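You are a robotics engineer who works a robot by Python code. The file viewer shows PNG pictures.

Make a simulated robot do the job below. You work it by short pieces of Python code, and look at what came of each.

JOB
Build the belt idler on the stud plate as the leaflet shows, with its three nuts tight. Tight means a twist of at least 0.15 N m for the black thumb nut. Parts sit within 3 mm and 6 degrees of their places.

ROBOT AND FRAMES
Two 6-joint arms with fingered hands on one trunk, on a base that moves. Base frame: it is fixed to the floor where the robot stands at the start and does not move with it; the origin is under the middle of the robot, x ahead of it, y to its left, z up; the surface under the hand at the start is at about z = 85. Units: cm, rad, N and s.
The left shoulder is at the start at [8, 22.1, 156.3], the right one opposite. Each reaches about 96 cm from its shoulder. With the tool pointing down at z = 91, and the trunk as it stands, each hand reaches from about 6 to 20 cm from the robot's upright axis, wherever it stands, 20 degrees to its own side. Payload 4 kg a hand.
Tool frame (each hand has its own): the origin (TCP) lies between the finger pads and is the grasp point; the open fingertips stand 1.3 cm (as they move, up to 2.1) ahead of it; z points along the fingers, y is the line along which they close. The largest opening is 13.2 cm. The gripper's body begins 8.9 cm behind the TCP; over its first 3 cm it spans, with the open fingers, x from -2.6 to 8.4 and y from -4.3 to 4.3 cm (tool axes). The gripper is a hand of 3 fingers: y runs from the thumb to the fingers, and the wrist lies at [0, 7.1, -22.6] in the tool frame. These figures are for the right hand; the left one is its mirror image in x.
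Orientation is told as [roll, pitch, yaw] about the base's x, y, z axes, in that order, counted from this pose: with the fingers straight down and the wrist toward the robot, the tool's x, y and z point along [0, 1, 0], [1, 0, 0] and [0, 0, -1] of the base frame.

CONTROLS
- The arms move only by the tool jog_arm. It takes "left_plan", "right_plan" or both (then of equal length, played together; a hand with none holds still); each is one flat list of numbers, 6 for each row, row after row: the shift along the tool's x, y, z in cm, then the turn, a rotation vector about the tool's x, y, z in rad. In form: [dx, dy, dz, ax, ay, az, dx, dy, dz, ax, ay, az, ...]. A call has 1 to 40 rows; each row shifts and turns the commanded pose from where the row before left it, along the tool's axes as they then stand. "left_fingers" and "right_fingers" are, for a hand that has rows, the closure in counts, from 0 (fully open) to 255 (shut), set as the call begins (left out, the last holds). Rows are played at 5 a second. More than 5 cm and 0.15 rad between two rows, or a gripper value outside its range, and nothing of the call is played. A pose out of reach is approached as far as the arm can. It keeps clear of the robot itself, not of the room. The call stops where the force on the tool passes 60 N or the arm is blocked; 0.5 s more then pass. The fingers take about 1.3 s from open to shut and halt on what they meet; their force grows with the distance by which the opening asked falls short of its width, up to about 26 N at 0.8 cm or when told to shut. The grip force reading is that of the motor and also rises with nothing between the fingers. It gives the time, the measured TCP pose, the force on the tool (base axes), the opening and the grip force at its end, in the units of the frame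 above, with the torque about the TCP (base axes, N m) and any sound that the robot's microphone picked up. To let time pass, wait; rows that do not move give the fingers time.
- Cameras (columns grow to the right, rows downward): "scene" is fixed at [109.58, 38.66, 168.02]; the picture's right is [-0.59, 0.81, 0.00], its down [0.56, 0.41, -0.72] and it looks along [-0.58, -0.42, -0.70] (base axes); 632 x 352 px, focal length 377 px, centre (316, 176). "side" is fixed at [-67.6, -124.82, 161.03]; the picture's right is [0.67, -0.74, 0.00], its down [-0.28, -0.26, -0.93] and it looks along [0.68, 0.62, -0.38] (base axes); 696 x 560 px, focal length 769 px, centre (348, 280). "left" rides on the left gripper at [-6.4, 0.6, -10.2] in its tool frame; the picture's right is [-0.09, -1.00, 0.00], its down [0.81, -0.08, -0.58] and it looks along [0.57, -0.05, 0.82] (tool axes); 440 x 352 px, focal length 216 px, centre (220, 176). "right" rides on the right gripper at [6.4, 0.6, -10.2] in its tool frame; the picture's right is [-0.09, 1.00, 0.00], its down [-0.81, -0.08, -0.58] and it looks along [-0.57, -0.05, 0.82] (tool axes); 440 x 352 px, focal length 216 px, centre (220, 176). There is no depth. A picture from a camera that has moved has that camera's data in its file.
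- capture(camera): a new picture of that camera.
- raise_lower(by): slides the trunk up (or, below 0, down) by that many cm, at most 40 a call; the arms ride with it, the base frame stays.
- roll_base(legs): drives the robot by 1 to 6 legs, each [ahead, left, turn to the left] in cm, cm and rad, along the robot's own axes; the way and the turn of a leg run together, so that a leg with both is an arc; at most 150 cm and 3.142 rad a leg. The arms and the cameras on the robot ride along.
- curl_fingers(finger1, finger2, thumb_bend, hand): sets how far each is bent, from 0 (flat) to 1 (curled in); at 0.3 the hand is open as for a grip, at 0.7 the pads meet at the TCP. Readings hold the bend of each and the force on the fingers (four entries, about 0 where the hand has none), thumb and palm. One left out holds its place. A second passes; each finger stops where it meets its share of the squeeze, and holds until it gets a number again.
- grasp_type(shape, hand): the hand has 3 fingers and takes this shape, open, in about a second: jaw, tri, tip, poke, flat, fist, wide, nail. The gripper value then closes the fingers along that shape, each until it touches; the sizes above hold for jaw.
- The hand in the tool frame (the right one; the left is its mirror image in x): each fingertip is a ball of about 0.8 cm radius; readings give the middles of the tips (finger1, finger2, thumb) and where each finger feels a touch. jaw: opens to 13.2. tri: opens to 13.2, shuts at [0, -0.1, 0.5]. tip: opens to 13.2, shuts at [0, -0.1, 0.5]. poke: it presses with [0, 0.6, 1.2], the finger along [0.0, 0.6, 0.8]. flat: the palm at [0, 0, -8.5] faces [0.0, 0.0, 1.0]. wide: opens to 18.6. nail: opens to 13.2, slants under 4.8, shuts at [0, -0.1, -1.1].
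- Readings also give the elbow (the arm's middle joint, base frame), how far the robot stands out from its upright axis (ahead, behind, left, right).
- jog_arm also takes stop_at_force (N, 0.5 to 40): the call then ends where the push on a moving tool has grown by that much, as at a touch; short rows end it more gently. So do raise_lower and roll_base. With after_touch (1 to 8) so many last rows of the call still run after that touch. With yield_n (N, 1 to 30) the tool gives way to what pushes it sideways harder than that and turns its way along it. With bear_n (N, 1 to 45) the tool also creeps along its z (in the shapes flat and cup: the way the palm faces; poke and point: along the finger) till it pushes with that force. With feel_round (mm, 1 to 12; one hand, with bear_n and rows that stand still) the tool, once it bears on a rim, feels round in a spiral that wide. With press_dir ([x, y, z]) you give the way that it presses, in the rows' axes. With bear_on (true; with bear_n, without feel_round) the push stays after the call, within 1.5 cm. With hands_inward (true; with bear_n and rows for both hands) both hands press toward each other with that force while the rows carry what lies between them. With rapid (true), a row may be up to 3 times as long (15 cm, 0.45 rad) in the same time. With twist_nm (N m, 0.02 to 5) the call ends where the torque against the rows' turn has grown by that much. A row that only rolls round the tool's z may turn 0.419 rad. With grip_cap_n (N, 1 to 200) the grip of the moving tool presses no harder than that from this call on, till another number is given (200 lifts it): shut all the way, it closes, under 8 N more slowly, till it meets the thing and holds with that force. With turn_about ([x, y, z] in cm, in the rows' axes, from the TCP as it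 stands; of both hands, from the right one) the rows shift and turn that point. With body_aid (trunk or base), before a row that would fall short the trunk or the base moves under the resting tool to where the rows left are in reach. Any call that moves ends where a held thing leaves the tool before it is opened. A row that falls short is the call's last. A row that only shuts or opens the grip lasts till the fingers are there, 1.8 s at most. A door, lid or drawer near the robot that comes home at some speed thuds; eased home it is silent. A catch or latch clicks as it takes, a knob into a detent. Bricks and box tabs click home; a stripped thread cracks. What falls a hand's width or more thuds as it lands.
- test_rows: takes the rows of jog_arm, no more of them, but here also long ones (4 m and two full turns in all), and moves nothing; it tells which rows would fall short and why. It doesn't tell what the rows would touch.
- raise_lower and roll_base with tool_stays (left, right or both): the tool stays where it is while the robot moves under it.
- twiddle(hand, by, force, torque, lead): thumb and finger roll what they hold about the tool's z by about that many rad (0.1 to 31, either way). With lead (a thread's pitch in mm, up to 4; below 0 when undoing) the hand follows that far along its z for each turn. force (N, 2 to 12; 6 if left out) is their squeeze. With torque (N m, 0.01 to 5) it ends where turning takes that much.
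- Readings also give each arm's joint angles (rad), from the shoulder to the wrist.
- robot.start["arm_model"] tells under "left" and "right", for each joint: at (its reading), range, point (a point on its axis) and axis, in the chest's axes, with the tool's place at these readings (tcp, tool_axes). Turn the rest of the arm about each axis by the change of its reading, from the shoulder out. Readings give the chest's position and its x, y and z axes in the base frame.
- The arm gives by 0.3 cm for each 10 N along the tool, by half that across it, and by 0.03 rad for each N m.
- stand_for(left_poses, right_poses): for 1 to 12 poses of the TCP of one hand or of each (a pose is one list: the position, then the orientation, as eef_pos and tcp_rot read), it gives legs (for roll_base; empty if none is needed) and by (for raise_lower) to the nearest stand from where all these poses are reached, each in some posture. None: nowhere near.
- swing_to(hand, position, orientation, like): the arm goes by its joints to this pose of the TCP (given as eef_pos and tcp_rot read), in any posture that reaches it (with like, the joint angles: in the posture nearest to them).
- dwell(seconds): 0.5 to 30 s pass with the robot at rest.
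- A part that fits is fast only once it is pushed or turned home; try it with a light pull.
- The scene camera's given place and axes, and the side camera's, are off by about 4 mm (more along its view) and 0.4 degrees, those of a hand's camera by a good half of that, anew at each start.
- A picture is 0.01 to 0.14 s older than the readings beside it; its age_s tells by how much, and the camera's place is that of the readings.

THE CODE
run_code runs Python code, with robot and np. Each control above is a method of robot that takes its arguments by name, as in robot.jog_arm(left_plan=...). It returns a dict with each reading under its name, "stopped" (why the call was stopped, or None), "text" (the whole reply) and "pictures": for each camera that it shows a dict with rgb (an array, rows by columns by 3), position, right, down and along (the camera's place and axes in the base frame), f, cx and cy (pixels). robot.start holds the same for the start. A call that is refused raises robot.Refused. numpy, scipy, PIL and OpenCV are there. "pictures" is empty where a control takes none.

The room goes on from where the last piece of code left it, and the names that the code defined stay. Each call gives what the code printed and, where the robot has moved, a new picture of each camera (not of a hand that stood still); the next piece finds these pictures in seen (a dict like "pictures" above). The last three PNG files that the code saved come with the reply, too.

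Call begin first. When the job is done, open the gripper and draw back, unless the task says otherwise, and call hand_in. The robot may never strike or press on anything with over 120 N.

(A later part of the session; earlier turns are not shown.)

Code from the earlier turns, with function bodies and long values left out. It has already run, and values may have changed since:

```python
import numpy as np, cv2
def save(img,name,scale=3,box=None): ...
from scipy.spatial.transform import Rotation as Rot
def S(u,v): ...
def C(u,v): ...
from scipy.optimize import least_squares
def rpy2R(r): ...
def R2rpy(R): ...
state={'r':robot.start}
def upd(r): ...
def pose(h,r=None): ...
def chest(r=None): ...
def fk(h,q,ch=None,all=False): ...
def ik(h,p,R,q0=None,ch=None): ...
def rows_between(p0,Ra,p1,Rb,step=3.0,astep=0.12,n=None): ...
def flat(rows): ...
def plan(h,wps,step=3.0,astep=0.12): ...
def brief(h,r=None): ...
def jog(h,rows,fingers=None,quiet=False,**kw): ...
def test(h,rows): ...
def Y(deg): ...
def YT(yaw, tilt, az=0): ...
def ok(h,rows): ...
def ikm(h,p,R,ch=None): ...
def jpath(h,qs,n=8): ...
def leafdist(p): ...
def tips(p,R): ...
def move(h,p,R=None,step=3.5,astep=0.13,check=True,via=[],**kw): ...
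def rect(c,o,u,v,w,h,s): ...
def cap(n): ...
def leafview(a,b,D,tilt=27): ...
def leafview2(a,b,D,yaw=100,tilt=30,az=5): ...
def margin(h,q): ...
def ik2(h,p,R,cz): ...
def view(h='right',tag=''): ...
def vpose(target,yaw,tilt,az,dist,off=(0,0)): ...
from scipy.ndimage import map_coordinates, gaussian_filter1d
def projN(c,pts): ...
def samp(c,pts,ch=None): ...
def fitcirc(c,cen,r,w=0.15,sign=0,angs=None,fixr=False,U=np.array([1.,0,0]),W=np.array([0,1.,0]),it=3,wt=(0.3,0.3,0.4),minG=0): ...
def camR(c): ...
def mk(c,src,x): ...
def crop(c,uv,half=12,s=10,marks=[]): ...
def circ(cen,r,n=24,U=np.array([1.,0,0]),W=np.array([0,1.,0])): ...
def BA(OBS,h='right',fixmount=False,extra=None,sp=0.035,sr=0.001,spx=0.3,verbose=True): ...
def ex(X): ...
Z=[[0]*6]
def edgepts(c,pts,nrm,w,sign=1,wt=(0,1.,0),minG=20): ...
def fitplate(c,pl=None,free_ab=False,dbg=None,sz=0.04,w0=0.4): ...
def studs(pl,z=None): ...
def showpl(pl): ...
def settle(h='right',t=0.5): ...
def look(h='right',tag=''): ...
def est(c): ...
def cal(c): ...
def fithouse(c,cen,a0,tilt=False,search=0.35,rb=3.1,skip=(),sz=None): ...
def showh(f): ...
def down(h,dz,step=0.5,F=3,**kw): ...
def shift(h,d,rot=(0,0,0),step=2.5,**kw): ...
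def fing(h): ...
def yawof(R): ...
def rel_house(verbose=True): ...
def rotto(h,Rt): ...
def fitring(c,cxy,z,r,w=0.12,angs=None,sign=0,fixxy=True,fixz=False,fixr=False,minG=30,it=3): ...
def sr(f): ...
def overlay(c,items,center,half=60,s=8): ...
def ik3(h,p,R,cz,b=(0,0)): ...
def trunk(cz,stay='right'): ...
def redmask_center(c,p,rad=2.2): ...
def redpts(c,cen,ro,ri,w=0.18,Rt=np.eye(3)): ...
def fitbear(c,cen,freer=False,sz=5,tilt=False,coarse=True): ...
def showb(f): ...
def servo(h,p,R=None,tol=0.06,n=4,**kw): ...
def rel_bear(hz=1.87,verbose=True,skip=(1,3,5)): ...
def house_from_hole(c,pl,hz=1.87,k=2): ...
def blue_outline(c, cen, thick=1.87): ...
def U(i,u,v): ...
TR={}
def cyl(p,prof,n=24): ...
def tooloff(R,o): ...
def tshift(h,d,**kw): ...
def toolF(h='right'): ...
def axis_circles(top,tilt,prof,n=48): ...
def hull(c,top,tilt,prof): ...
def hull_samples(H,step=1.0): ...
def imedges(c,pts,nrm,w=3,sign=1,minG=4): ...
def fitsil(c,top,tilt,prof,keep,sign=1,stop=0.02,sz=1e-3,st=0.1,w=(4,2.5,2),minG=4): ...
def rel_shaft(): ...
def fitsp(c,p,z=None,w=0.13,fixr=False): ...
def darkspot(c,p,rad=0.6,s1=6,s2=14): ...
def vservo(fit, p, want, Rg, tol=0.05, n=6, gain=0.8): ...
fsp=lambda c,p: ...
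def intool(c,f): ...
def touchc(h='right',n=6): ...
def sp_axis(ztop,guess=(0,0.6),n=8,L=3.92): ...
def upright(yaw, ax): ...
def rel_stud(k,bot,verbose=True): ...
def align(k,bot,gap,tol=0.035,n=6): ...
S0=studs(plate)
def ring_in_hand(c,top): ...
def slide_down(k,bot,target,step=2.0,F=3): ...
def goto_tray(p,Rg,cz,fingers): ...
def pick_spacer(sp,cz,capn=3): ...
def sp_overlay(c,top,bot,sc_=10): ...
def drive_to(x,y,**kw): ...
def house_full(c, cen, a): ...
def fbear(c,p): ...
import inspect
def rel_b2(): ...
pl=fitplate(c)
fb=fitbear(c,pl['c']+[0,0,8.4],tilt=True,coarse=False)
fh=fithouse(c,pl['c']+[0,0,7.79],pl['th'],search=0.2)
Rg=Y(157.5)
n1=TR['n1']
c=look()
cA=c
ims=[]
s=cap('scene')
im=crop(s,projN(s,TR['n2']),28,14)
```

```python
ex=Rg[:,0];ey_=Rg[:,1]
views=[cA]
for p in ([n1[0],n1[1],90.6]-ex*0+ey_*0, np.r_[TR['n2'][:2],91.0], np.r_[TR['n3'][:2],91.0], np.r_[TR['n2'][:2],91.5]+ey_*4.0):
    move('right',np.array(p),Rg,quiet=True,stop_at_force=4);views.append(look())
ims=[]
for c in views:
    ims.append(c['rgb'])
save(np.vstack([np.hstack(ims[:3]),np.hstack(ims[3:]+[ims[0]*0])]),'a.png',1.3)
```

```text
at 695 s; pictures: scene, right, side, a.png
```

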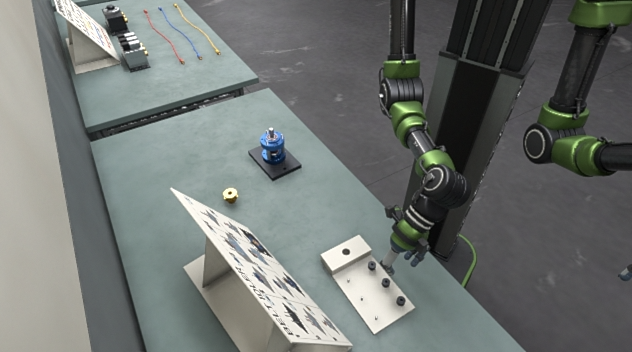

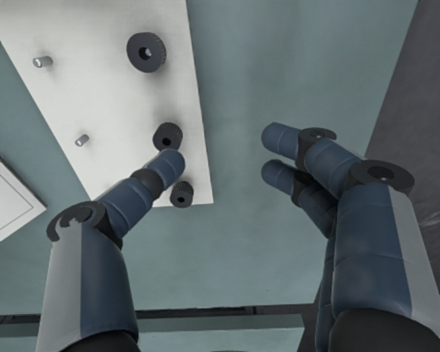

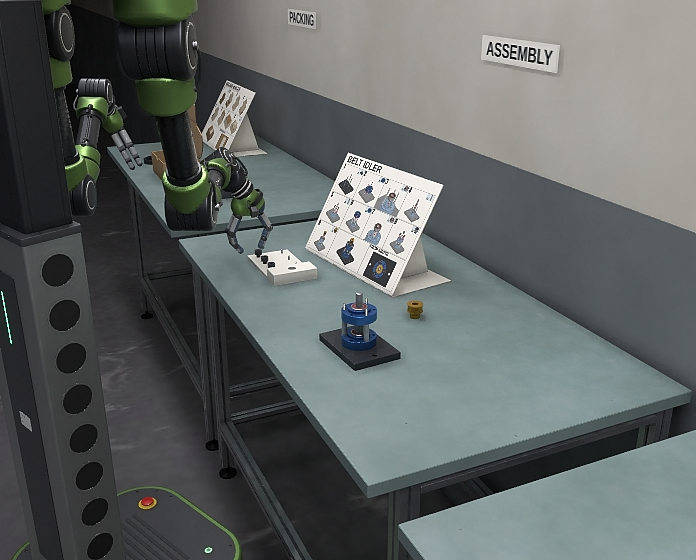

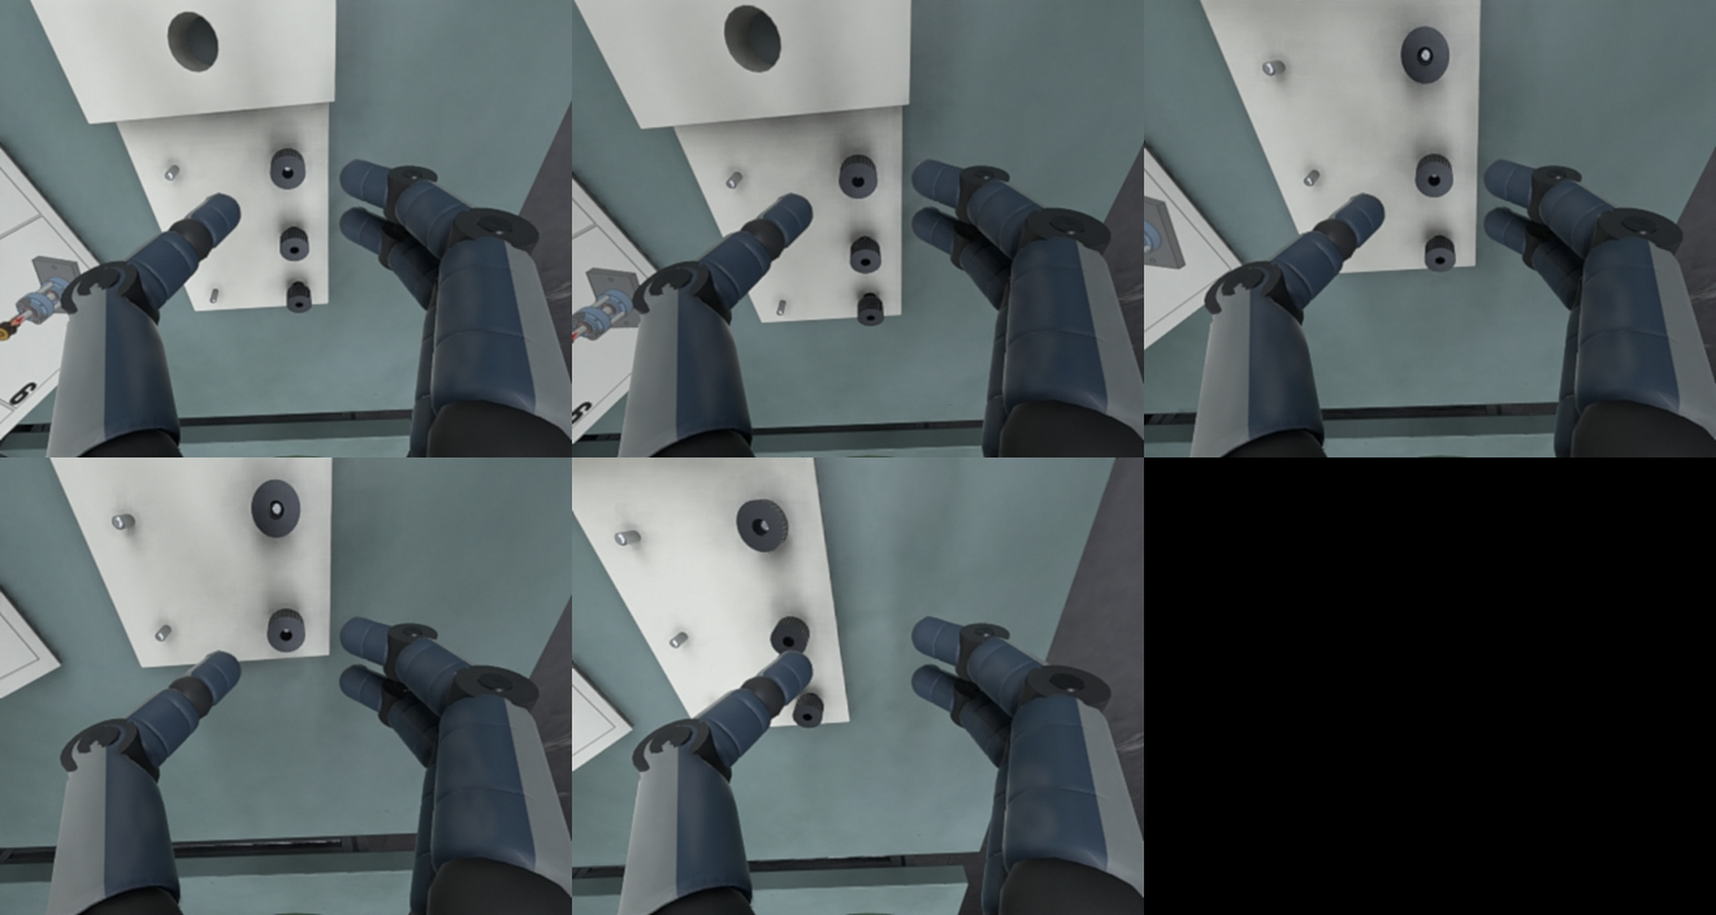

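```python
def nutedges(c,p,r,w,minG=25):
    a=np.linspace(0,2*np.pi,60,endpoint=False);N=np.stack([np.cos(a),np.sin(a),0*a],1)
    v=c['position']-p;vh=v[:2]/np.linalg.norm(v[:2]);near=(N[:,:2]@v[:2]>r)
    q1,m1,_=edgepts(c,p+r*N,N,w,sign=1,wt=(.33,.33,.33),minG=minG*3)
    q2,m2,_=edgepts(c,p+r*N,N,w,sign=-1,wt=(.33,.33,.33),minG=minG)
    vn=(N[:,:2]@v[:2]-r)/np.linalg.norm(v[:2])
    return np.vstack([q1[m1&~near],q2[m2&(vn>0.45)]])
def multinut(views,p,r=1.0,fixr=False):
    x=np.r_[p,r]
    for w in (0.5,0.3,0.2,0.15):
        D=[];O=[]
        for c in views:
            uv=projN(c,x[:3])
            if not(15<uv[0]<425 and 15<uv[1]<337): continue
            q=nutedges(c,x[:3],x[3],w);D.append(q-c['position']);O.append(np.tile(c['position'],(len(q),1)))
        D=np.vstack(D);O=np.vstack(O)
        def f(x):
            Q=O+D*((x[2]-O[:,2])/D[:,2])[:,None]
            return np.linalg.norm(Q[:,:2]-x[:2],axis=1)-x[3]
        s=least_squares(f,x,loss='cauchy',f_scale=0.04);x=s.x
    return x,len(D),np.median(abs(s.fun))
NU={}
for k in ('n1','n2','n3'):
    obs=[]
    for c in views[:4]:
        p0=TR[k]+[0,0,0.6];uv=projN(c,p0)
        if not(15<uv[0]<425 and 15<uv[1]<337): continue
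        obs.append(c)
    x,n,res=multinut(obs,TR[k]+[0,0,0.6]);print(k,x.round(3),n,res);NU[k]=x
ims=[]
for c in views:
    row=[]
    for k in NU:
        x=NU[k];row.append(overlay(c,[(circ(x[:3],x[3]),(255,255,0))],x[:3]-[0,0,.5],26,6))
    ims.append(np.vstack(row))
save(np.hstack(ims),'a.png',1)
```

```text
n1 [60.04 19.74 87.42  1.  ] 162 0.025873845369310755
n2 [62.21 24.81 87.48  1.  ] 212 0.023248603692688052
n3 [64.36 29.89 87.51  1.  ] 203 0.01882294883427016
at 695 s; pictures: a.png
```

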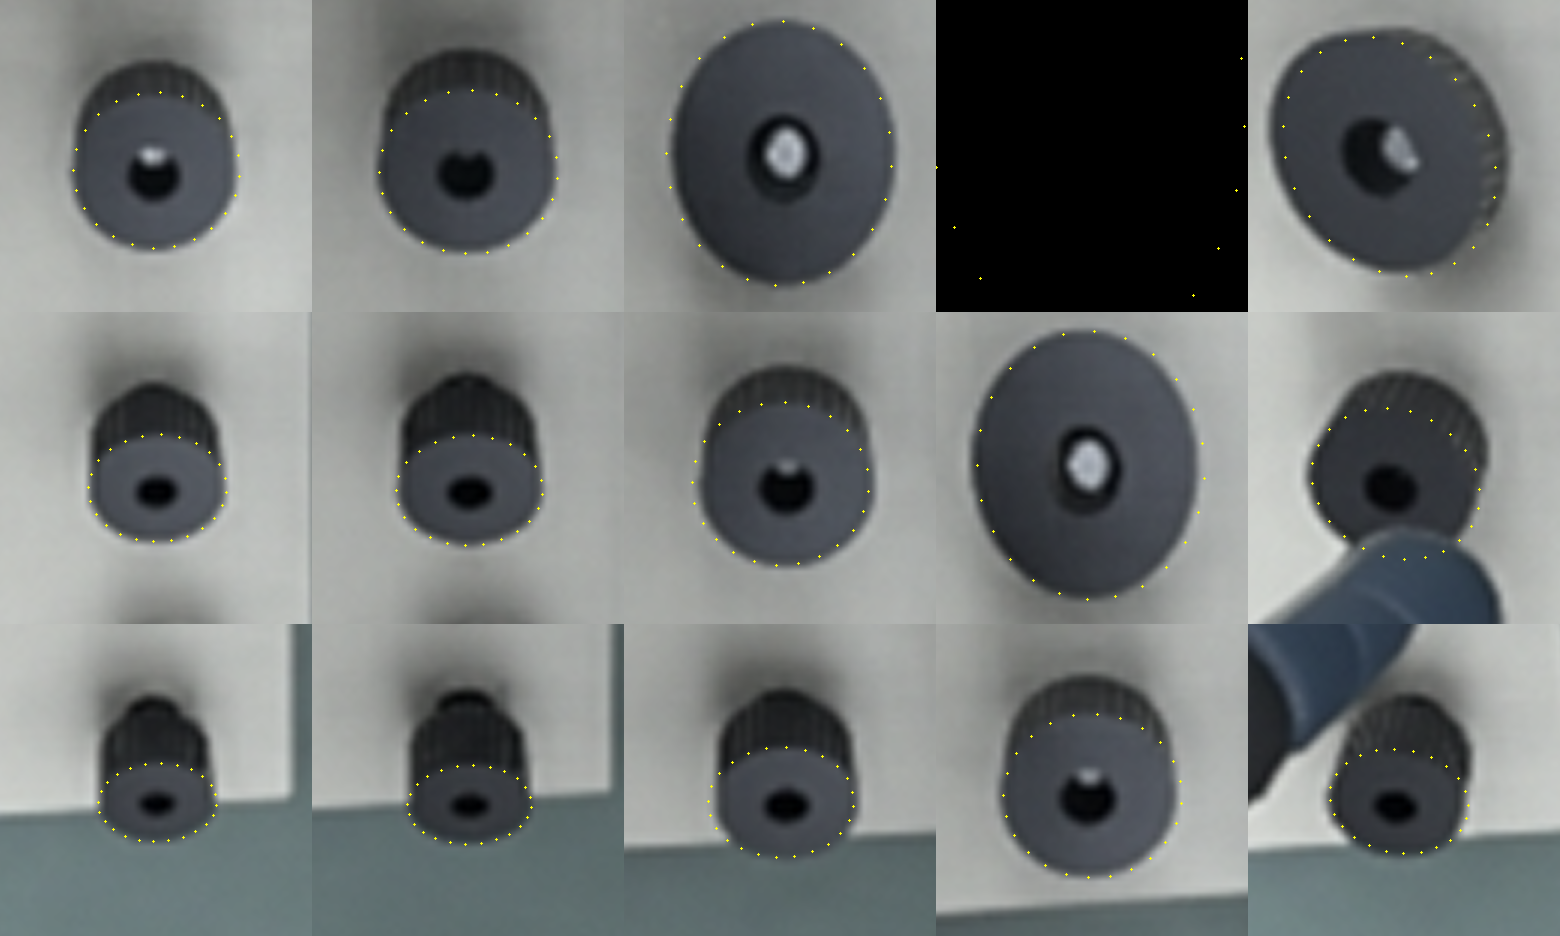

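```python
ims=[]
for c,k in ((views[1],'n3'),(views[0],'n3'),(views[1],'n2'),(views[1],'n1')):
    x=NU[k];p=x[:3]
    v=c['position']-p;vh=np.r_[v[:2]/np.linalg.norm(v[:2]),0]
    it=[(circ(p,1.0),(255,255,0)),(circ(p-[0,0,1.2],1.0),(0,255,0)),(circ(p-[0,0,2.4],0.55),(255,0,0)),(circ(p-[0,0,2.0],0.55),(0,255,255))]
    im=overlay(c,it,p-[0,0,1],22,10);ims.append((255*(im/255.)**0.6).astype(np.uint8))
save(np.hstack(ims),'a.png',1)
```

```text
at 695 s; pictures: a.png
```

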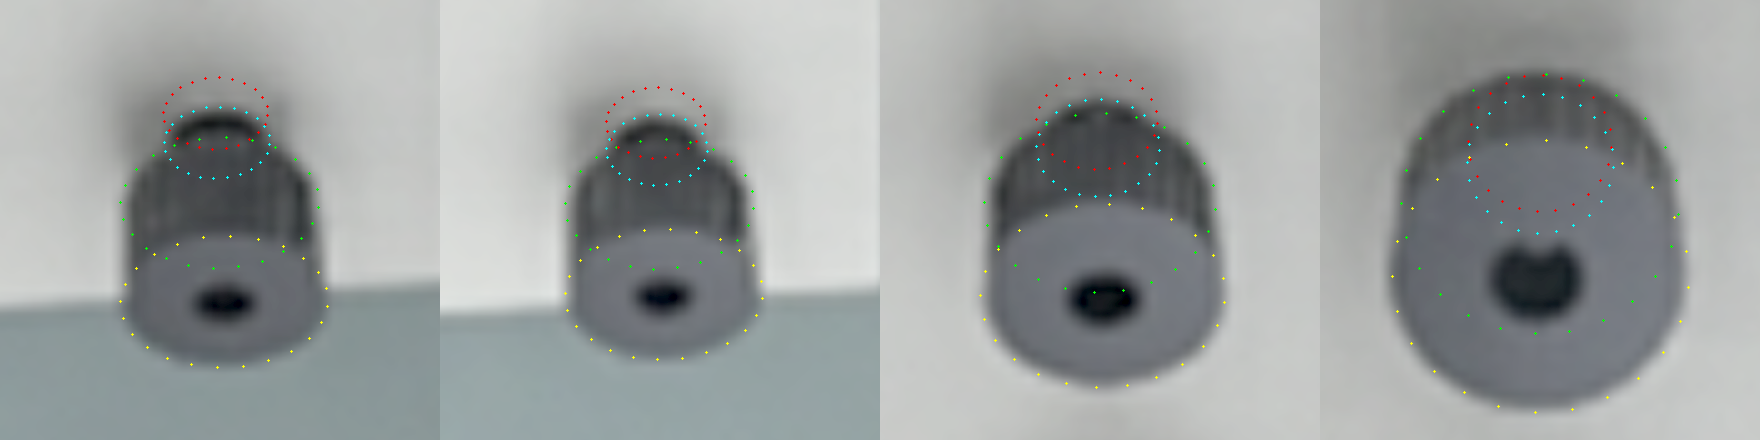

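```python
def fitnut(c,p,r=1.0,ws=(0.4,0.2,0.15),sz=5,freer=False):
    x=np.r_[p,r];z0=p[2]
    for w in ws:
        q=nutedges(c,x[:3],x[3],w);D=q-c['position']
        def f(x):
            Q=c['position']+D*((x[2]-c['position'][2])/D[:,2])[:,None]
            return np.r_[(np.linalg.norm(Q[:,:2]-x[:2],axis=1)-x[3])/0.02,(x[2]-z0)/sz,(x[3]-r)/(1 if freer else 1e-4)]
        s=least_squares(f,x,loss='cauchy',x_scale='jac');x=s.x
    return dict(c=x[:3].copy(),r=x[3],inl=int((abs(s.fun[:len(q)])<1.5).sum()),n=len(q),q=q)
n1=NU['n1'][:3]
move('right',[n1[0],n1[1],92.5],Rg,quiet=True)
upd(robot.grasp_type(shape='tip',hand='right'));fing('right')
jog('right',Z*6,fingers=180);fing('right')
move('right',np.r_[n1[:2],89.8]-0.3*ey_,Rg,stop_at_force=4)
c=look();f=fitnut(c,n1,sz=0.02);print(f['c'],f['inl'],f['n'],intool(c,f))
f=fitnut(c,n1,sz=0.02,freer=True);print(f['c'],f['r'],f['inl'],f['n'],intool(c,f))
save(overlay(c,[(circ(f['c'],1.0),(255,255,0))],f['c'],70,6),'a.png',1)
```

```text
tips [[1.26, 7.3, 0.62], [-1.22, 7.35, 0.6], [0.01, -7.42, 0.46]] ff [0.0, 0.0, 0.0, 0.0, 0.1, 0.1] touch None
t=700.5 right pos [60.15 19.53 92.47] rot [-0.003, 0.0, 2.745] F [0.8, 0.4, -0.3] M [-0.01, 0.01, -0.02] w 3.96 gf 0.0 stopped: None
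  tips [[1.21, 2.65, 0.59], [-1.12, 2.65, 0.51], [0.03, -2.92, 0.3]] ff [0.0, 0.1, 0.0, 0.1, 0.1, 0.0] touch None
t=702.3 right pos [60.4  19.88 89.67] rot [-0.003, 0.0, 2.745] F [0.0, -1.0, -0.3] M [-0.03, 0.02, -0.01] w 3.96 gf 0.1 stopped: None
[60.06 19.76 87.59] 50 50 [0.18 0.25 2.08]
[60.1  19.84 87.42] 1.014625170153177 50 50 [0.1  0.24 2.25]
at 703 s; pictures: scene, right, side, a.png
```

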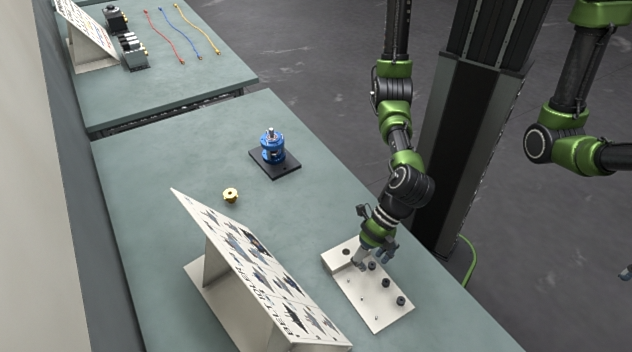

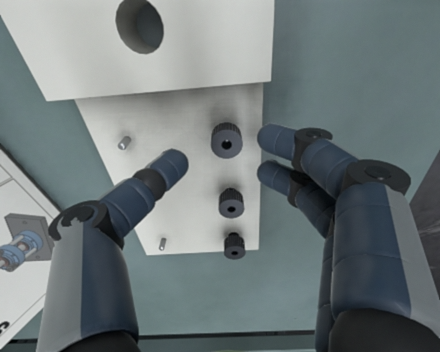

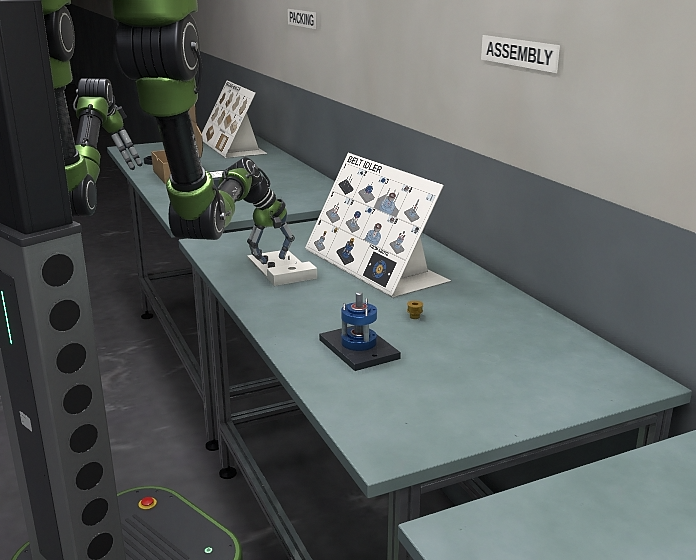

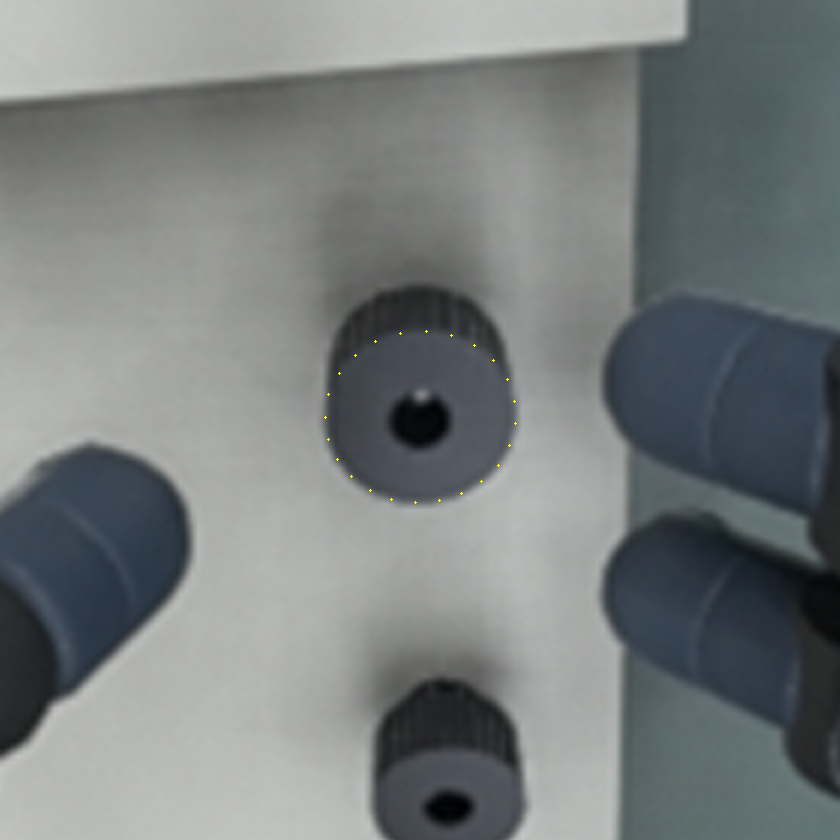

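```python
fn=lambda c,p: fitnut(c,np.r_[p[:2],87.46],sz=0.002,freer=True)
c,f=vservo(fn,n1,[0,0.15,1.2],Rg,tol=0.06)
c,f=vservo(fn,f['c'],[0,0.15,-0.05],Rg,tol=0.05)
save(overlay(c,[(circ(f['c'],1.0),(255,255,0))],f['c'],70,6),'a.png',1)
```

```text
vs [0.12 0.24 2.21] r 1.012 50 pe [60.36 19.83 89.67]
  vs [0.07 0.19 1.19] r 1.008 49 pe [60.18 19.81 88.65]
  vs [0.04 0.14 1.18] r 1.007 49 pe [60.29 19.67 88.64]
  vs [0.04 0.14 1.18] r 1.007 48 pe [60.28 19.67 88.64]
  vs [-0.11  0.08  0.03] r 1.016 50 pe [60.14 19.62 87.49]
  vs [ 0.09  0.13 -0.06] r 1.005 49 pe [60.17 19.73 87.4 ]
  vs [ 0.02  0.08 -0.02] r 1.013 48 pe [60.08 19.73 87.44]
  vs [-0.06  0.21  0.01] r 1.018 49 pe [60.21 19.67 87.47]
  vs [0.05 0.12 0.03] r 1.018 49 pe [60.2  19.82 87.49]
at 712 s; pictures: scene, right, side, a.png
```

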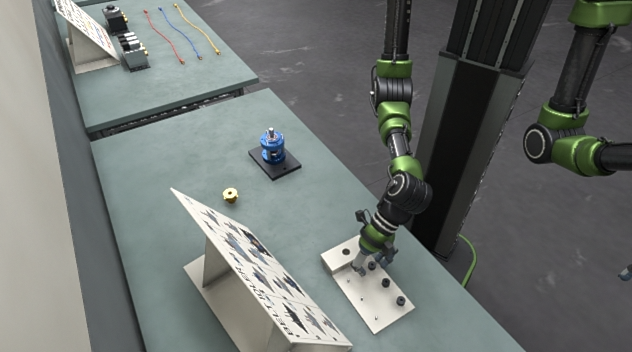

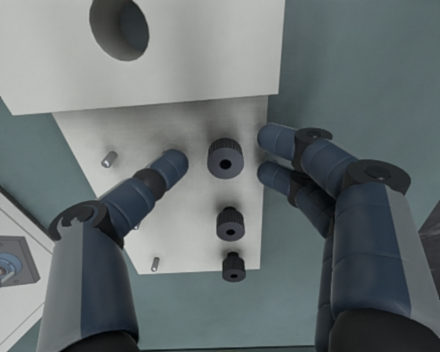

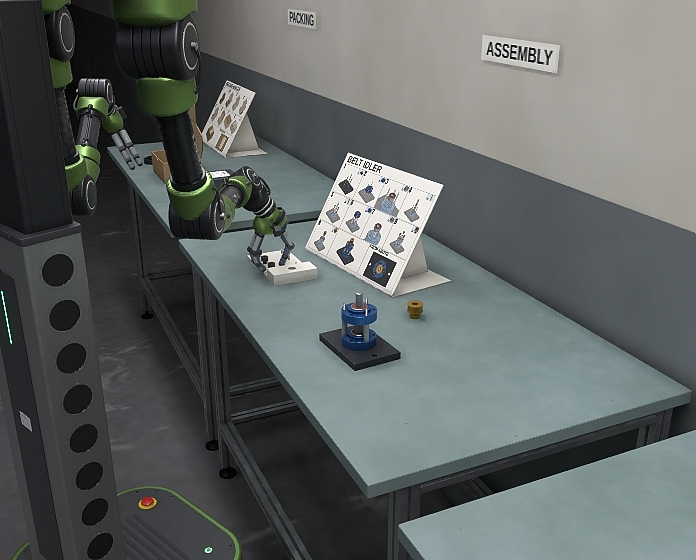

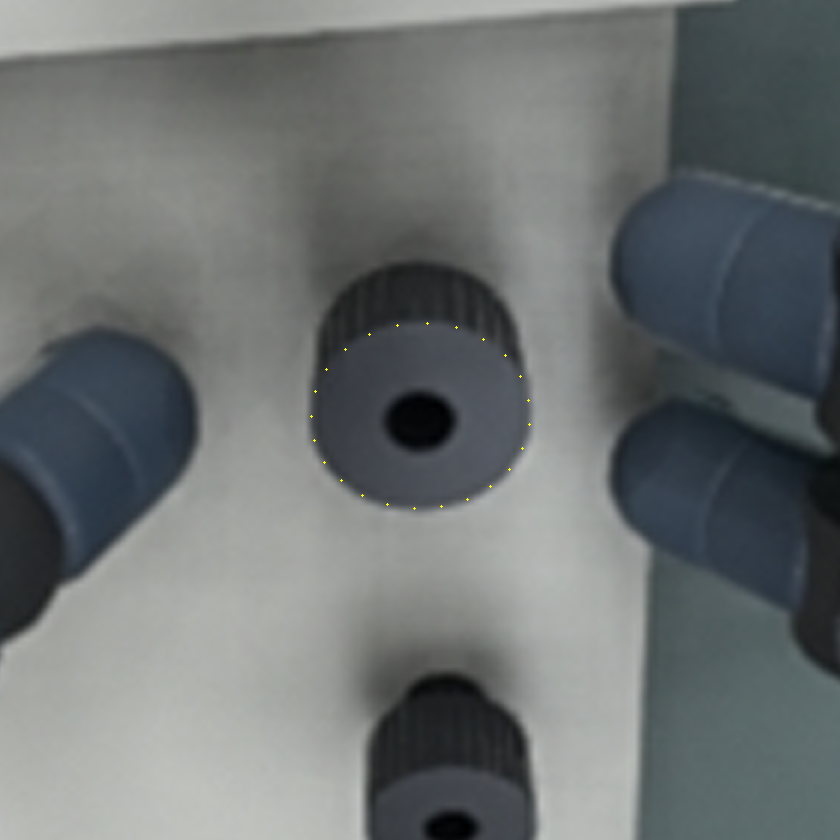

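```python
shift('right',[0,0,-0.1],quiet=True)
r=jog('right',Z*8,fingers=255,grip_cap_n=6);fing('right')
c1=look();f=fn(c1,f['c']);print(intool(c1,f),f['r'],f['inl']);print(touchc(n=4)[:2]);fing('right')
r=upd(robot.twiddle(hand='right',by=1.0,force=4));print(r['text'])
c2=look();f=fn(c2,f['c']);print(intool(c2,f),f['r'],f['inl']);fing('right')
save(np.hstack([overlay(c1,[],f['c'],70,5),overlay(c2,[],f['c'],70,5)]),'a.png',1)
```

```text
t=715.2 right pos [60.23 19.74 87.26] rot [-0.005, -0.003, 2.753] F [0.8, 0.6, -0.4] M [-0.02, -0.01, -0.03] w 1.13 gf 3.4 stopped: None
  tips [[1.19, 1.5, 0.47], [-1.2, 1.12, 0.53], [0.01, -1.44, 0.34]] ff [2.0, 1.8, 0.0, 0.0, 4.3, 0.0] touch [[0.79, 0.98, 0.51], [-0.65, 0.71, 0.49], [0.15, -0.77, 0.34]]
[-0.    0.24 -0.14] 1.033842208641932 26
(array([0.24, 0.23, 0.46]), np.float64(0.93814164491569))
  tips [[1.19, 1.5, 0.47], [-1.2, 1.12, 0.53], [0.01, -1.5, 0.44]] ff [1.8, 2.1, 0.0, 0.0, 3.8, 0.0] touch [[0.81, 1.02, 0.47], [-0.56, 0.63, 0.48], [0.08, -0.79, 0.38]]
time: 724.5
left_eef_pos: [51.39, 69.12, 111.13]
left_tcp_rot: [0.394, 0.178, -1.974]
left_wrist_force: [0.1, 0.3, 0.6]
left_mean force: [0.14, -0.16, 0.12]
left_moment: [-0.02, 0.03, -0.01]
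left_gripper_width: 13.19
left_finger_force: 0.1
left_shape: jaw
left_bend: [0.3, 0.3, 0.3]
left_finger forces: [0.1, 0.0, 0.1, 0.0, 0.0, 0.0]
left_fingertips: [[-1.18, 7.3, 0.48], [1.22, 7.41, 0.44], [0.04, -7.46, 0.42]]
left_joint angles: [0.759, 0.042, 0.0, 2.25, -0.035, -1.34, -2.625]
left_elbow: [18.83, 43.58, 110.79]
right_eef_pos: [60.29, 19.67, 87.36]
right_tcp_rot: [-0.001, -0.001, 1.751]
right_wrist_force: [0.1, -0.6, 0.5]
right_mean force: [0.12, -0.59, -0.02]
right_moment: [-0.01, -0.03, -0.01]
right_gripper_width: 1.86
right_finger_force: 0.0
right_shape: tip
right_bend: [0.64, 0.64, 0.65]
right_finger forces: [0.0, 0.0, 0.0, 0.0, 0.0, 0.0]
right_fingertips: [[1.19, 1.83, 0.5], [-1.23, 1.82, 0.52], [-0.06, -1.93, 0.41]]
right_joint angles: [-0.616, 0.469, 0.0, 1.028, -0.642, -1.778, -1.185]
right_elbow: [31.01, 7.09, 116.23]
trunk travel left (down, up): [-73.2, 10.8]
robot x, y, heading: [6.56, 18.08, -0.011]
stands out: [58.7, 29.0, 60.1, 31.9]
chest position: [6.6, 17.89, 148.0]
chest axes: [[1.0, -0.007, -0.0021], [0.007, 1.0, -0.0013], [0.0021, 0.0013, 1.0]]
fingers rolled: 0.995
strokes: 1
[ 0.17  0.04 -0.1 ] 1.0887408409129333 24
  tips [[1.19, 1.83, 0.5], [-1.23, 1.82, 0.52], [-0.06, -1.93, 0.41]] ff [0.0, 0.1, 0.0, 0.1, 0.0, 0.1] touch None
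at 725 s; pictures: scene, right, side, a.png
```

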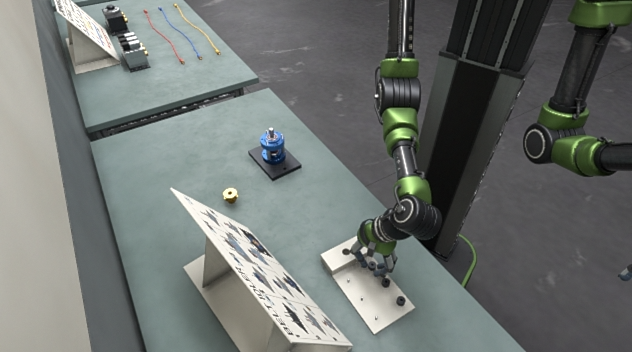

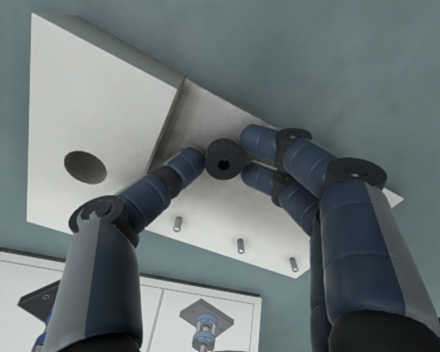

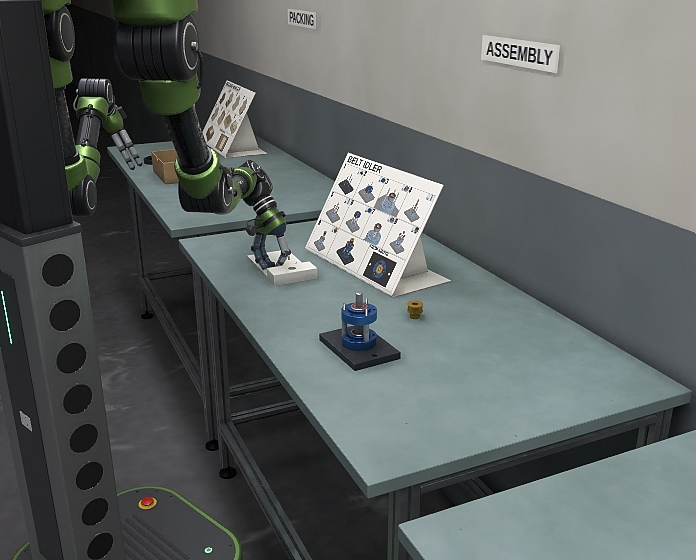

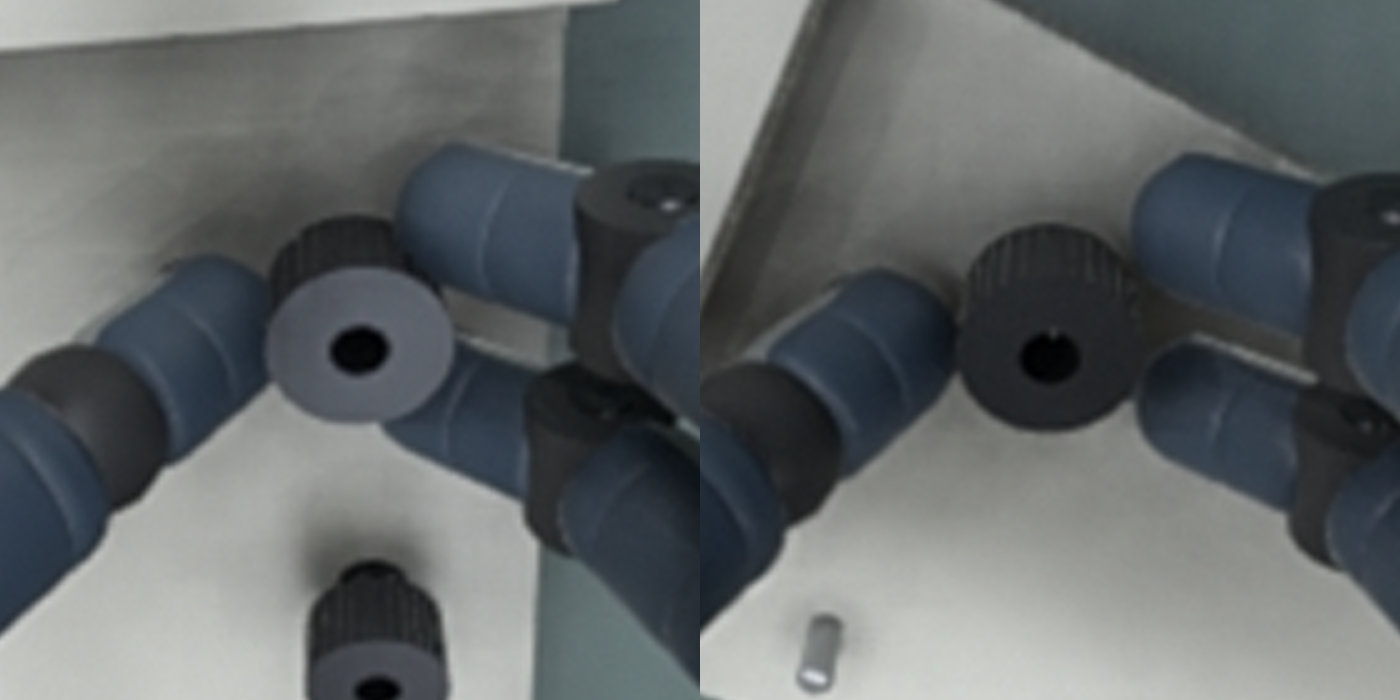

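```python
def yawrange(h,p,cz,b,yaws):
    ch=(np.array([0.4+b[0],0.2+b[1],cz]),np.eye(3));out=[]
    sg=1 if h=='right' else -1
    q=np.array([0,0.2,0,1.5,-0.6*sg,-1.4,-1.6*sg])
    for y in yaws:
        q1,e=ik(h,np.array(p,float),Y(y),q,ch)
        if e>0.02: q1,e=ik(h,np.array(p,float),Y(y),[0,0.2,0,1.5,-0.6*sg,-1.4,-1.6*sg],ch)
        okk=e<0.02 and margin(h,q1)>0.06
        if okk: q=q1
        out.append((okk,q1,fk(h,q1,ch,True)[2][3]))
    return out
edge=np.array([0.393,0.919])
WIN={0:(141,216),1:(46,121),2:(21,96)}
for k,ss in ((1,(10,19,26)),(2,(19,28,36,44)),(0,(-20,-30,-40,-50))):
    yaws=np.arange(WIN[k][0]-10,WIN[k][1]+11,5)
    for s_ in ss:
        for cz in (158,150):
            o=yawrange('right',np.r_[S0[k][:2],96.8],cz,edge*s_-np.array([1.0,-0.4]),yaws)
            g=[y for y,x in zip(yaws,o) if x[0]]
            print('ABC'[k],'s',s_,'cz',cz,'range',(g[0],g[-1],len(g)) if g else None,'elbow z min',round(min([x[2][2] for x in o if x[0]] or [0]),1))
```

```text
B s 10 cz 158 range (np.int64(51), np.int64(131), 17) elbow z min 120.4
B s 10 cz 150 range (np.int64(66), np.int64(131), 14) elbow z min 112.4
B s 19 cz 158 range (np.int64(36), np.int64(131), 20) elbow z min 120.4
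B s 19 cz 150 range (np.int64(56), np.int64(131), 16) elbow z min 112.4
B s 26 cz 158 range (np.int64(36), np.int64(126), 19) elbow z min 120.4
B s 26 cz 150 range (np.int64(41), np.int64(121), 17) elbow z min 112.4
C s 19 cz 158 range (np.int64(36), np.int64(106), 15) elbow z min 120.4
C s 19 cz 150 range (np.int64(56), np.int64(106), 11) elbow z min 112.4
C s 28 cz 158 range (np.int64(21), np.int64(106), 18) elbow z min 120.4
C s 28 cz 150 range (np.int64(41), np.int64(106), 14) elbow z min 112.4
C s 36 cz 158 range (np.int64(11), np.int64(106), 20) elbow z min 120.4
C s 36 cz 150 range (np.int64(26), np.int64(106), 17) elbow z min 112.4
C s 44 cz 158 range (np.int64(11), np.int64(101), 19) elbow z min 120.7
C s 44 cz 150 range (np.int64(11), np.int64(101), 19) elbow z min 112.8
A s -20 cz 158 range (np.int64(131), np.int64(181), 11) elbow z min 120.4
A s -20 cz 150 range (np.int64(131), np.int64(181), 11) elbow z min 112.5
A s -30 cz 158 range (np.int64(131), np.int64(191), 13) elbow z min 121.5
A s -30 cz 150 range (np.int64(131), np.int64(191), 13) elbow z min 113.6
A s -40 cz 158 range (np.int64(131), np.int64(201), 15) elbow z min 124.3
A s -40 cz 150 range (np.int64(131), np.int64(196), 14) elbow z min 116.3
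A s -50 cz 158 range (np.int64(176), np.int64(206), 7) elbow z min 131.7
A s -50 cz 150 range (np.int64(136), np.int64(206), 15) elbow z min 121.6
at 725 s; pictures: none, as the robot has not moved
```

```python
def fitnut2(c,top,tilt=(0,0),st=0.1,sz=5,rh=0.31,dr=0.0,bg=None,ws=(3.5,2.2,1.8),freeh=False):
    x=np.r_[top,tilt,rh];top0=np.array(top,float)
    prof=[(0,1.0+dr),(1.2,1.0+dr)]
    a=np.linspace(0,2*np.pi,30,endpoint=False);U=np.stack([np.cos(a),np.sin(a),0*a],1)
    im=c['rgb'].astype(float)
    for it,ww in enumerate(ws):
        pts,nr=hull_samples(hull(c,x[:3],x[3:5],prof));q,m=imedges(c,pts,nr,ww,1,5)
        o=q+2.2*nr;Io=np.stack([map_coordinates(im[...,k],[o[:,1],o[:,0]],order=1,mode='nearest') for k in range(3)],-1)
        m&=(Io[:,2]-Io[:,1]<5)&(Io[:,1]>60) if bg is None else bg(Io)
        q=q[m]
        Rr=Rot.from_rotvec([x[3],x[4],0]).as_matrix()
        ph=projN(c,x[:3]+x[5]*U@Rr.T);cen=projN(c,x[:3]);nh=(ph-cen)/np.linalg.norm(ph-cen,axis=1)[:,None]
        qh,mh=imedges(c,ph,nh,min(ww,2.5),1,4);qh=qh[mh]
        Dh=np.array([c['along']+(u-c['cx'])/c['f']*c['right']+(v-c['cy'])/c['f']*c['down'] for u,v in qh]).reshape(-1,3)
        def f(x):
            E=hull(c,x[:3],x[3:5],prof).equations;n=Rot.from_rotvec([x[3],x[4],0]).as_matrix()[:,2]
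            Q=c['position']+Dh*(((x[:3]-c['position'])@n)/(Dh@n))[:,None]
            return np.r_[(q@E[:,:2].T+E[:,2]).max(1)/0.2,(np.linalg.norm(Q-x[:3],axis=1)-x[5])/0.012,(x[2]-top0[2])/sz,(x[3:5]-np.array(tilt))/st,(x[5]-rh)/(0.05 if freeh else 0.02)]
        s=least_squares(f,x,loss='cauchy' if it else 'soft_l1',x_scale=[.1,.1,.1,.01,.01,.02]);x=s.x
    ax=Rot.from_rotvec([x[3],x[4],0]).as_matrix()[:,2]
    return dict(c=x[:3].copy(),tilt=x[3:5].copy(),ax=ax,rh=x[5],q=q,qh=qh,r=1.0,inl=int((abs(s.fun[:len(q)])<1.5).sum()),res=float(np.median(abs(s.fun[:len(q)]))*0.2))
def shown(c,f): return f"nut {f['c'].round(2)} intool {intool(c,f)} axis(tool) {(-c['R'].T@f['ax']).round(3)} tilt {np.degrees(f['tilt']).round(1)} rh {f['rh']:.3f} n {len(f['q'])}/{len(f['qh'])} inl {f['inl']} res {f['res']:.2f}"
def nutim(c,f,half=36,s=10):
    H=hull(c,f['c'],f['tilt'],[(0,1.0),(1.2,1.0)])
    im=crop(c,projN(c,f['c']),half,s,[(f['q'],(255,0,0)),(f['qh'],(255,0,0)),(hull_samples(H,3)[0],(255,255,0))])
    return (255*(im/255.)**0.7).astype(np.uint8)
ims=[]
for cc in (views[1],c,c1,c2):
    f=fitnut2(cc,np.r_[n1[:2],87.5] if cc is views[1] else cc['pe']+cc['R']@np.array([0.1,0.15,-0.15]));print(shown(cc,f));ims.append(nutim(cc,f,30,7))
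save(np.hstack(ims),'a.png',1)
```

```text
nut [60.03 19.67 87.54] intool [ 0.03 -0.19  3.17] axis(tool) [ 0.07 -0.01  1.  ] tilt [-3.6  1.3] rh 0.314 n 30/30 inl 10 res 0.59
nut [60.03 19.75 87.61] intool [ 0.12  0.12 -0.11] axis(tool) [ 0. -0.  1.] tilt [ 0.1 -0.1] rh 0.313 n 32/30 inl 8 res 0.78
nut [59.71 19.1  88.61] intool [ 0.74  0.24 -1.29] axis(tool) [0.03 0.02 1.  ] tilt [-0.7  1.8] rh 0.281 n 14/30 inl 5 res 0.37
nut [60.97 19.83 86.24] intool [-0.7  -0.02  1.13] axis(tool) [ 0.03 -0.    1.  ] tilt [-0.4  1.7] rh 0.366 n 5/30 inl 1 res 0.72
at 725 s; pictures: a.png
```

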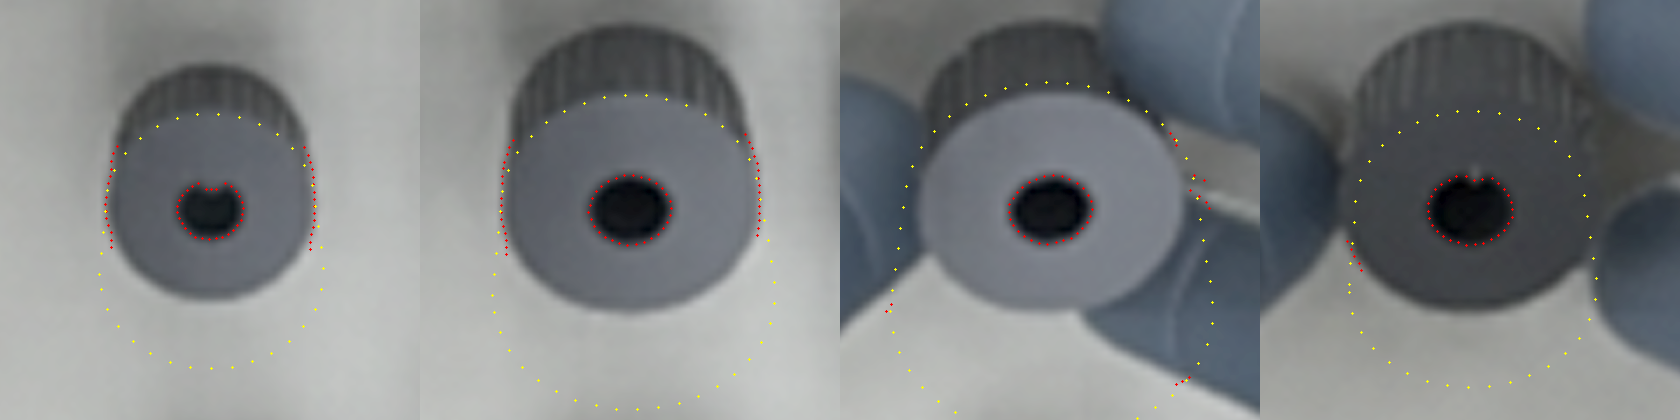

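```python
src=inspect.getsource(fitnut2).replace('(1.2,1.0+dr)','(-NH,1.0+dr)');NH=1.2;exec(src);SRC_fitnut2=src
def nutim(c,f,half=36,s=10):
    H=hull(c,f['c'],f['tilt'],[(0,1.0),(-NH,1.0)])
    im=crop(c,projN(c,f['c']),half,s,[(f['q'],(255,0,0)),(f['qh'],(255,0,0)),(hull_samples(H,3)[0],(255,255,0))])
    return (255*(im/255.)**0.7).astype(np.uint8)
ims=[]
for cc in (views[1],c,c1,c2):
    f=fitnut2(cc,np.r_[n1[:2],87.5] if cc is views[1] else cc['pe']+cc['R']@np.array([0.1,0.15,-0.15]));print(shown(cc,f));ims.append(nutim(cc,f,30,7))
for cc,k in ((views[2],'n2'),(views[3],'n3'),(views[0],'n1'),(views[2],'n1')):
    f=fitnut2(cc,NU[k][:3]);print(shown(cc,f))
save(np.hstack(ims),'a.png',1)
```

```text
nut [60.04 19.7  87.47] intool [-0.   -0.19  3.24] axis(tool) [ 0.01 -0.    1.  ] tilt [-0.4  0.3] rh 0.311 n 102/30 inl 102 res 0.06
nut [60.04 19.76 87.59] intool [ 0.11  0.13 -0.09] axis(tool) [ 0.01 -0.    1.  ] tilt [-0.3  0.2] rh 0.315 n 126/30 inl 124 res 0.06
nut [59.97 19.69 87.6 ] intool [ 0.1   0.22 -0.29] axis(tool) [ 0.03 -0.04  1.  ] tilt [-2.3 -1.5] rh 0.312 n 60/30 inl 54 res 0.09
nut [60.13 19.72 87.58] intool [ 0.14  0.03 -0.21] axis(tool) [ 0.02 -0.    1.  ] tilt [-0.2  1.2] rh 0.321 n 76/30 inl 76 res 0.07
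nut [62.16 24.87 87.47] intool [-0.05  0.02  3.46] axis(tool) [-0.01  0.01  1.  ] tilt [0.4 0. ] rh 0.309 n 101/30 inl 101 res 0.07
nut [64.42 29.9  87.44] intool [ 0.1  -0.18  3.49] axis(tool) [0. 0. 1.] tilt [-0.   0.1] rh 0.310 n 101/30 inl 101 res 0.06
nut [60.1  19.79 87.38] intool [-0.15 -0.11  4.6 ] axis(tool) [ 0.01 -0.    1.  ] tilt [-0.4  0.1] rh 0.312 n 95/30 inl 95 res 0.07
nut [60.   19.75 87.5 ] intool [5.5  0.09 3.46] axis(tool) [-0.04  0.05  1.  ] tilt [3.  1.8] rh 0.329 n 129/30 inl 129 res 0.05
at 725 s; pictures: a.png
```

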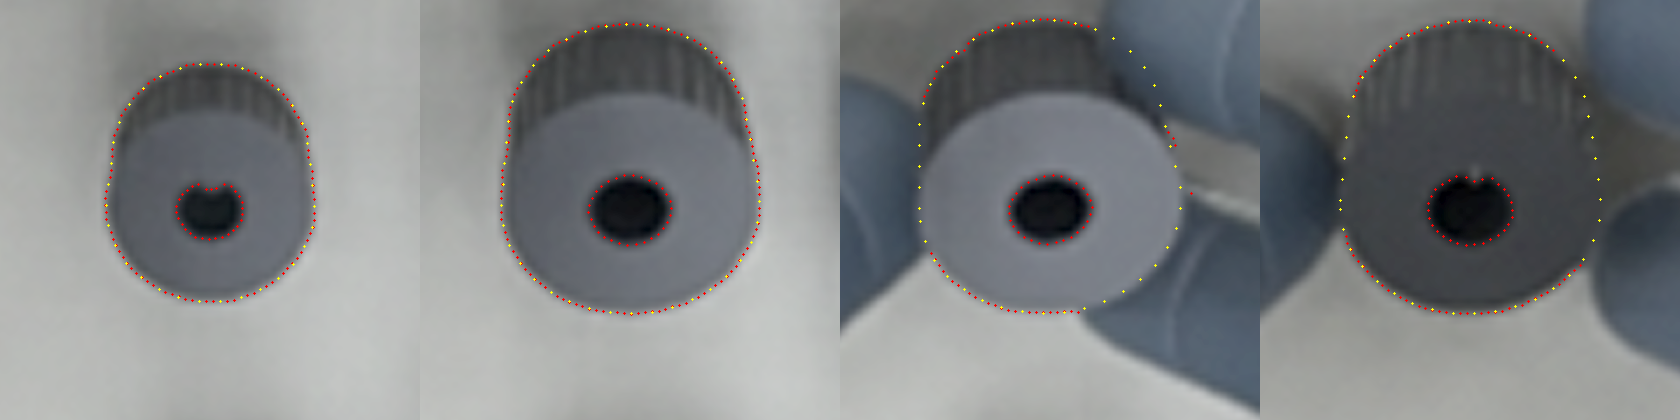

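```python
def nservo(p,want,Rg,tol=0.04,n=7,gain=0.7,**kw):
    for i in range(n):
        c=look();f=fitnut2(c,p,st=0.02,**kw);p=f['c'];o=c['R'].T@(p-c['pe']);e=o-np.array(want)
        print('  ns',o.round(3),f['inl'],'pe',c['pe'].round(2))
        if np.abs(e[:2]).max()<tol and abs(e[2])<0.12 or i==n-1: break
        if abs(e[2])<0.1: e[2]=0
        shift('right',c['R']@(e*(1 if np.linalg.norm(e)>0.3 else gain)),rotto('right',Rg) if i==0 and Rg is not None else (0,0,0),step=0.8,quiet=True)
    return c,f
jog('right',Z*4,fingers=205,quiet=True)
move('right',pose('right')[0],Y(140),quiet=True,stop_at_force=4)
c,f=nservo(np.r_[60.1,19.72,87.55],[-0.02,0.22,-0.15],Y(140))
print(shown(c,f))
r=jog('right',Z*8,fingers=255,grip_cap_n=6);fing('right')
c=look();f=fitnut2(c,f['c']);print(shown(c,f));fing('right')
save(nutim(c,f,50,8),'a.png',1)
```

```text
ns [ 0.09  0.09 -0.18] 118 pe [60.25 19.74 87.4 ]
  ns [ 0.    0.16 -0.24] 113 pe [60.15 19.62 87.28]
  ns [-0.    0.15 -0.24] 114 pe [60.14 19.62 87.28]
  ns [-0.09  0.21 -0.21] 107 pe [60.17 19.62 87.32]
  ns [-0.09  0.21 -0.21] 110 pe [60.17 19.63 87.32]
  ns [-0.07  0.31 -0.19] 105 pe [60.23 19.54 87.28]
  ns [ 0.    0.23 -0.25] 113 pe [60.23 19.69 87.37]
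nut [60.05 19.83 87.62] intool [ 0.    0.23 -0.25] axis(tool) [0.01 0.   1.  ] tilt [-0.3  0.5] rh 0.317 n 116/30 inl 113 res 0.06
t=736.1 right pos [60.19 19.68 87.37] rot [-0.001, -0.002, 2.443] F [1.5, -0.5, 0.3] M [0.02, 0.0, 0.02] w 1.03 gf 6.3 stopped: None
  tips [[1.24, 1.54, 0.63], [-1.13, 1.26, 0.47], [0.04, -1.27, 0.46]] ff [4.3, 2.1, 0.0, 0.1, 7.0, 0.0] touch [[0.81, 1.0, 0.55], [-0.6, 0.93, 0.55], [0.08, -0.65, 0.39]]
nut [59.99 19.84 87.64] intool [ 0.02  0.3  -0.28] axis(tool) [-0.01 -0.04  1.  ] tilt [-1.  -1.8] rh 0.315 n 55/30 inl 53 res 0.09
  tips [[1.24, 1.54, 0.63], [-1.13, 1.26, 0.47], [0.04, -1.27, 0.46]] ff [4.3, 2.0, 0.0, 0.0, 7.0, 0.0] touch [[0.71, 0.98, 0.5], [-0.55, 0.93, 0.5], [0.01, -0.69, 0.44]]
at 737 s; pictures: scene, right, side, a.png
```

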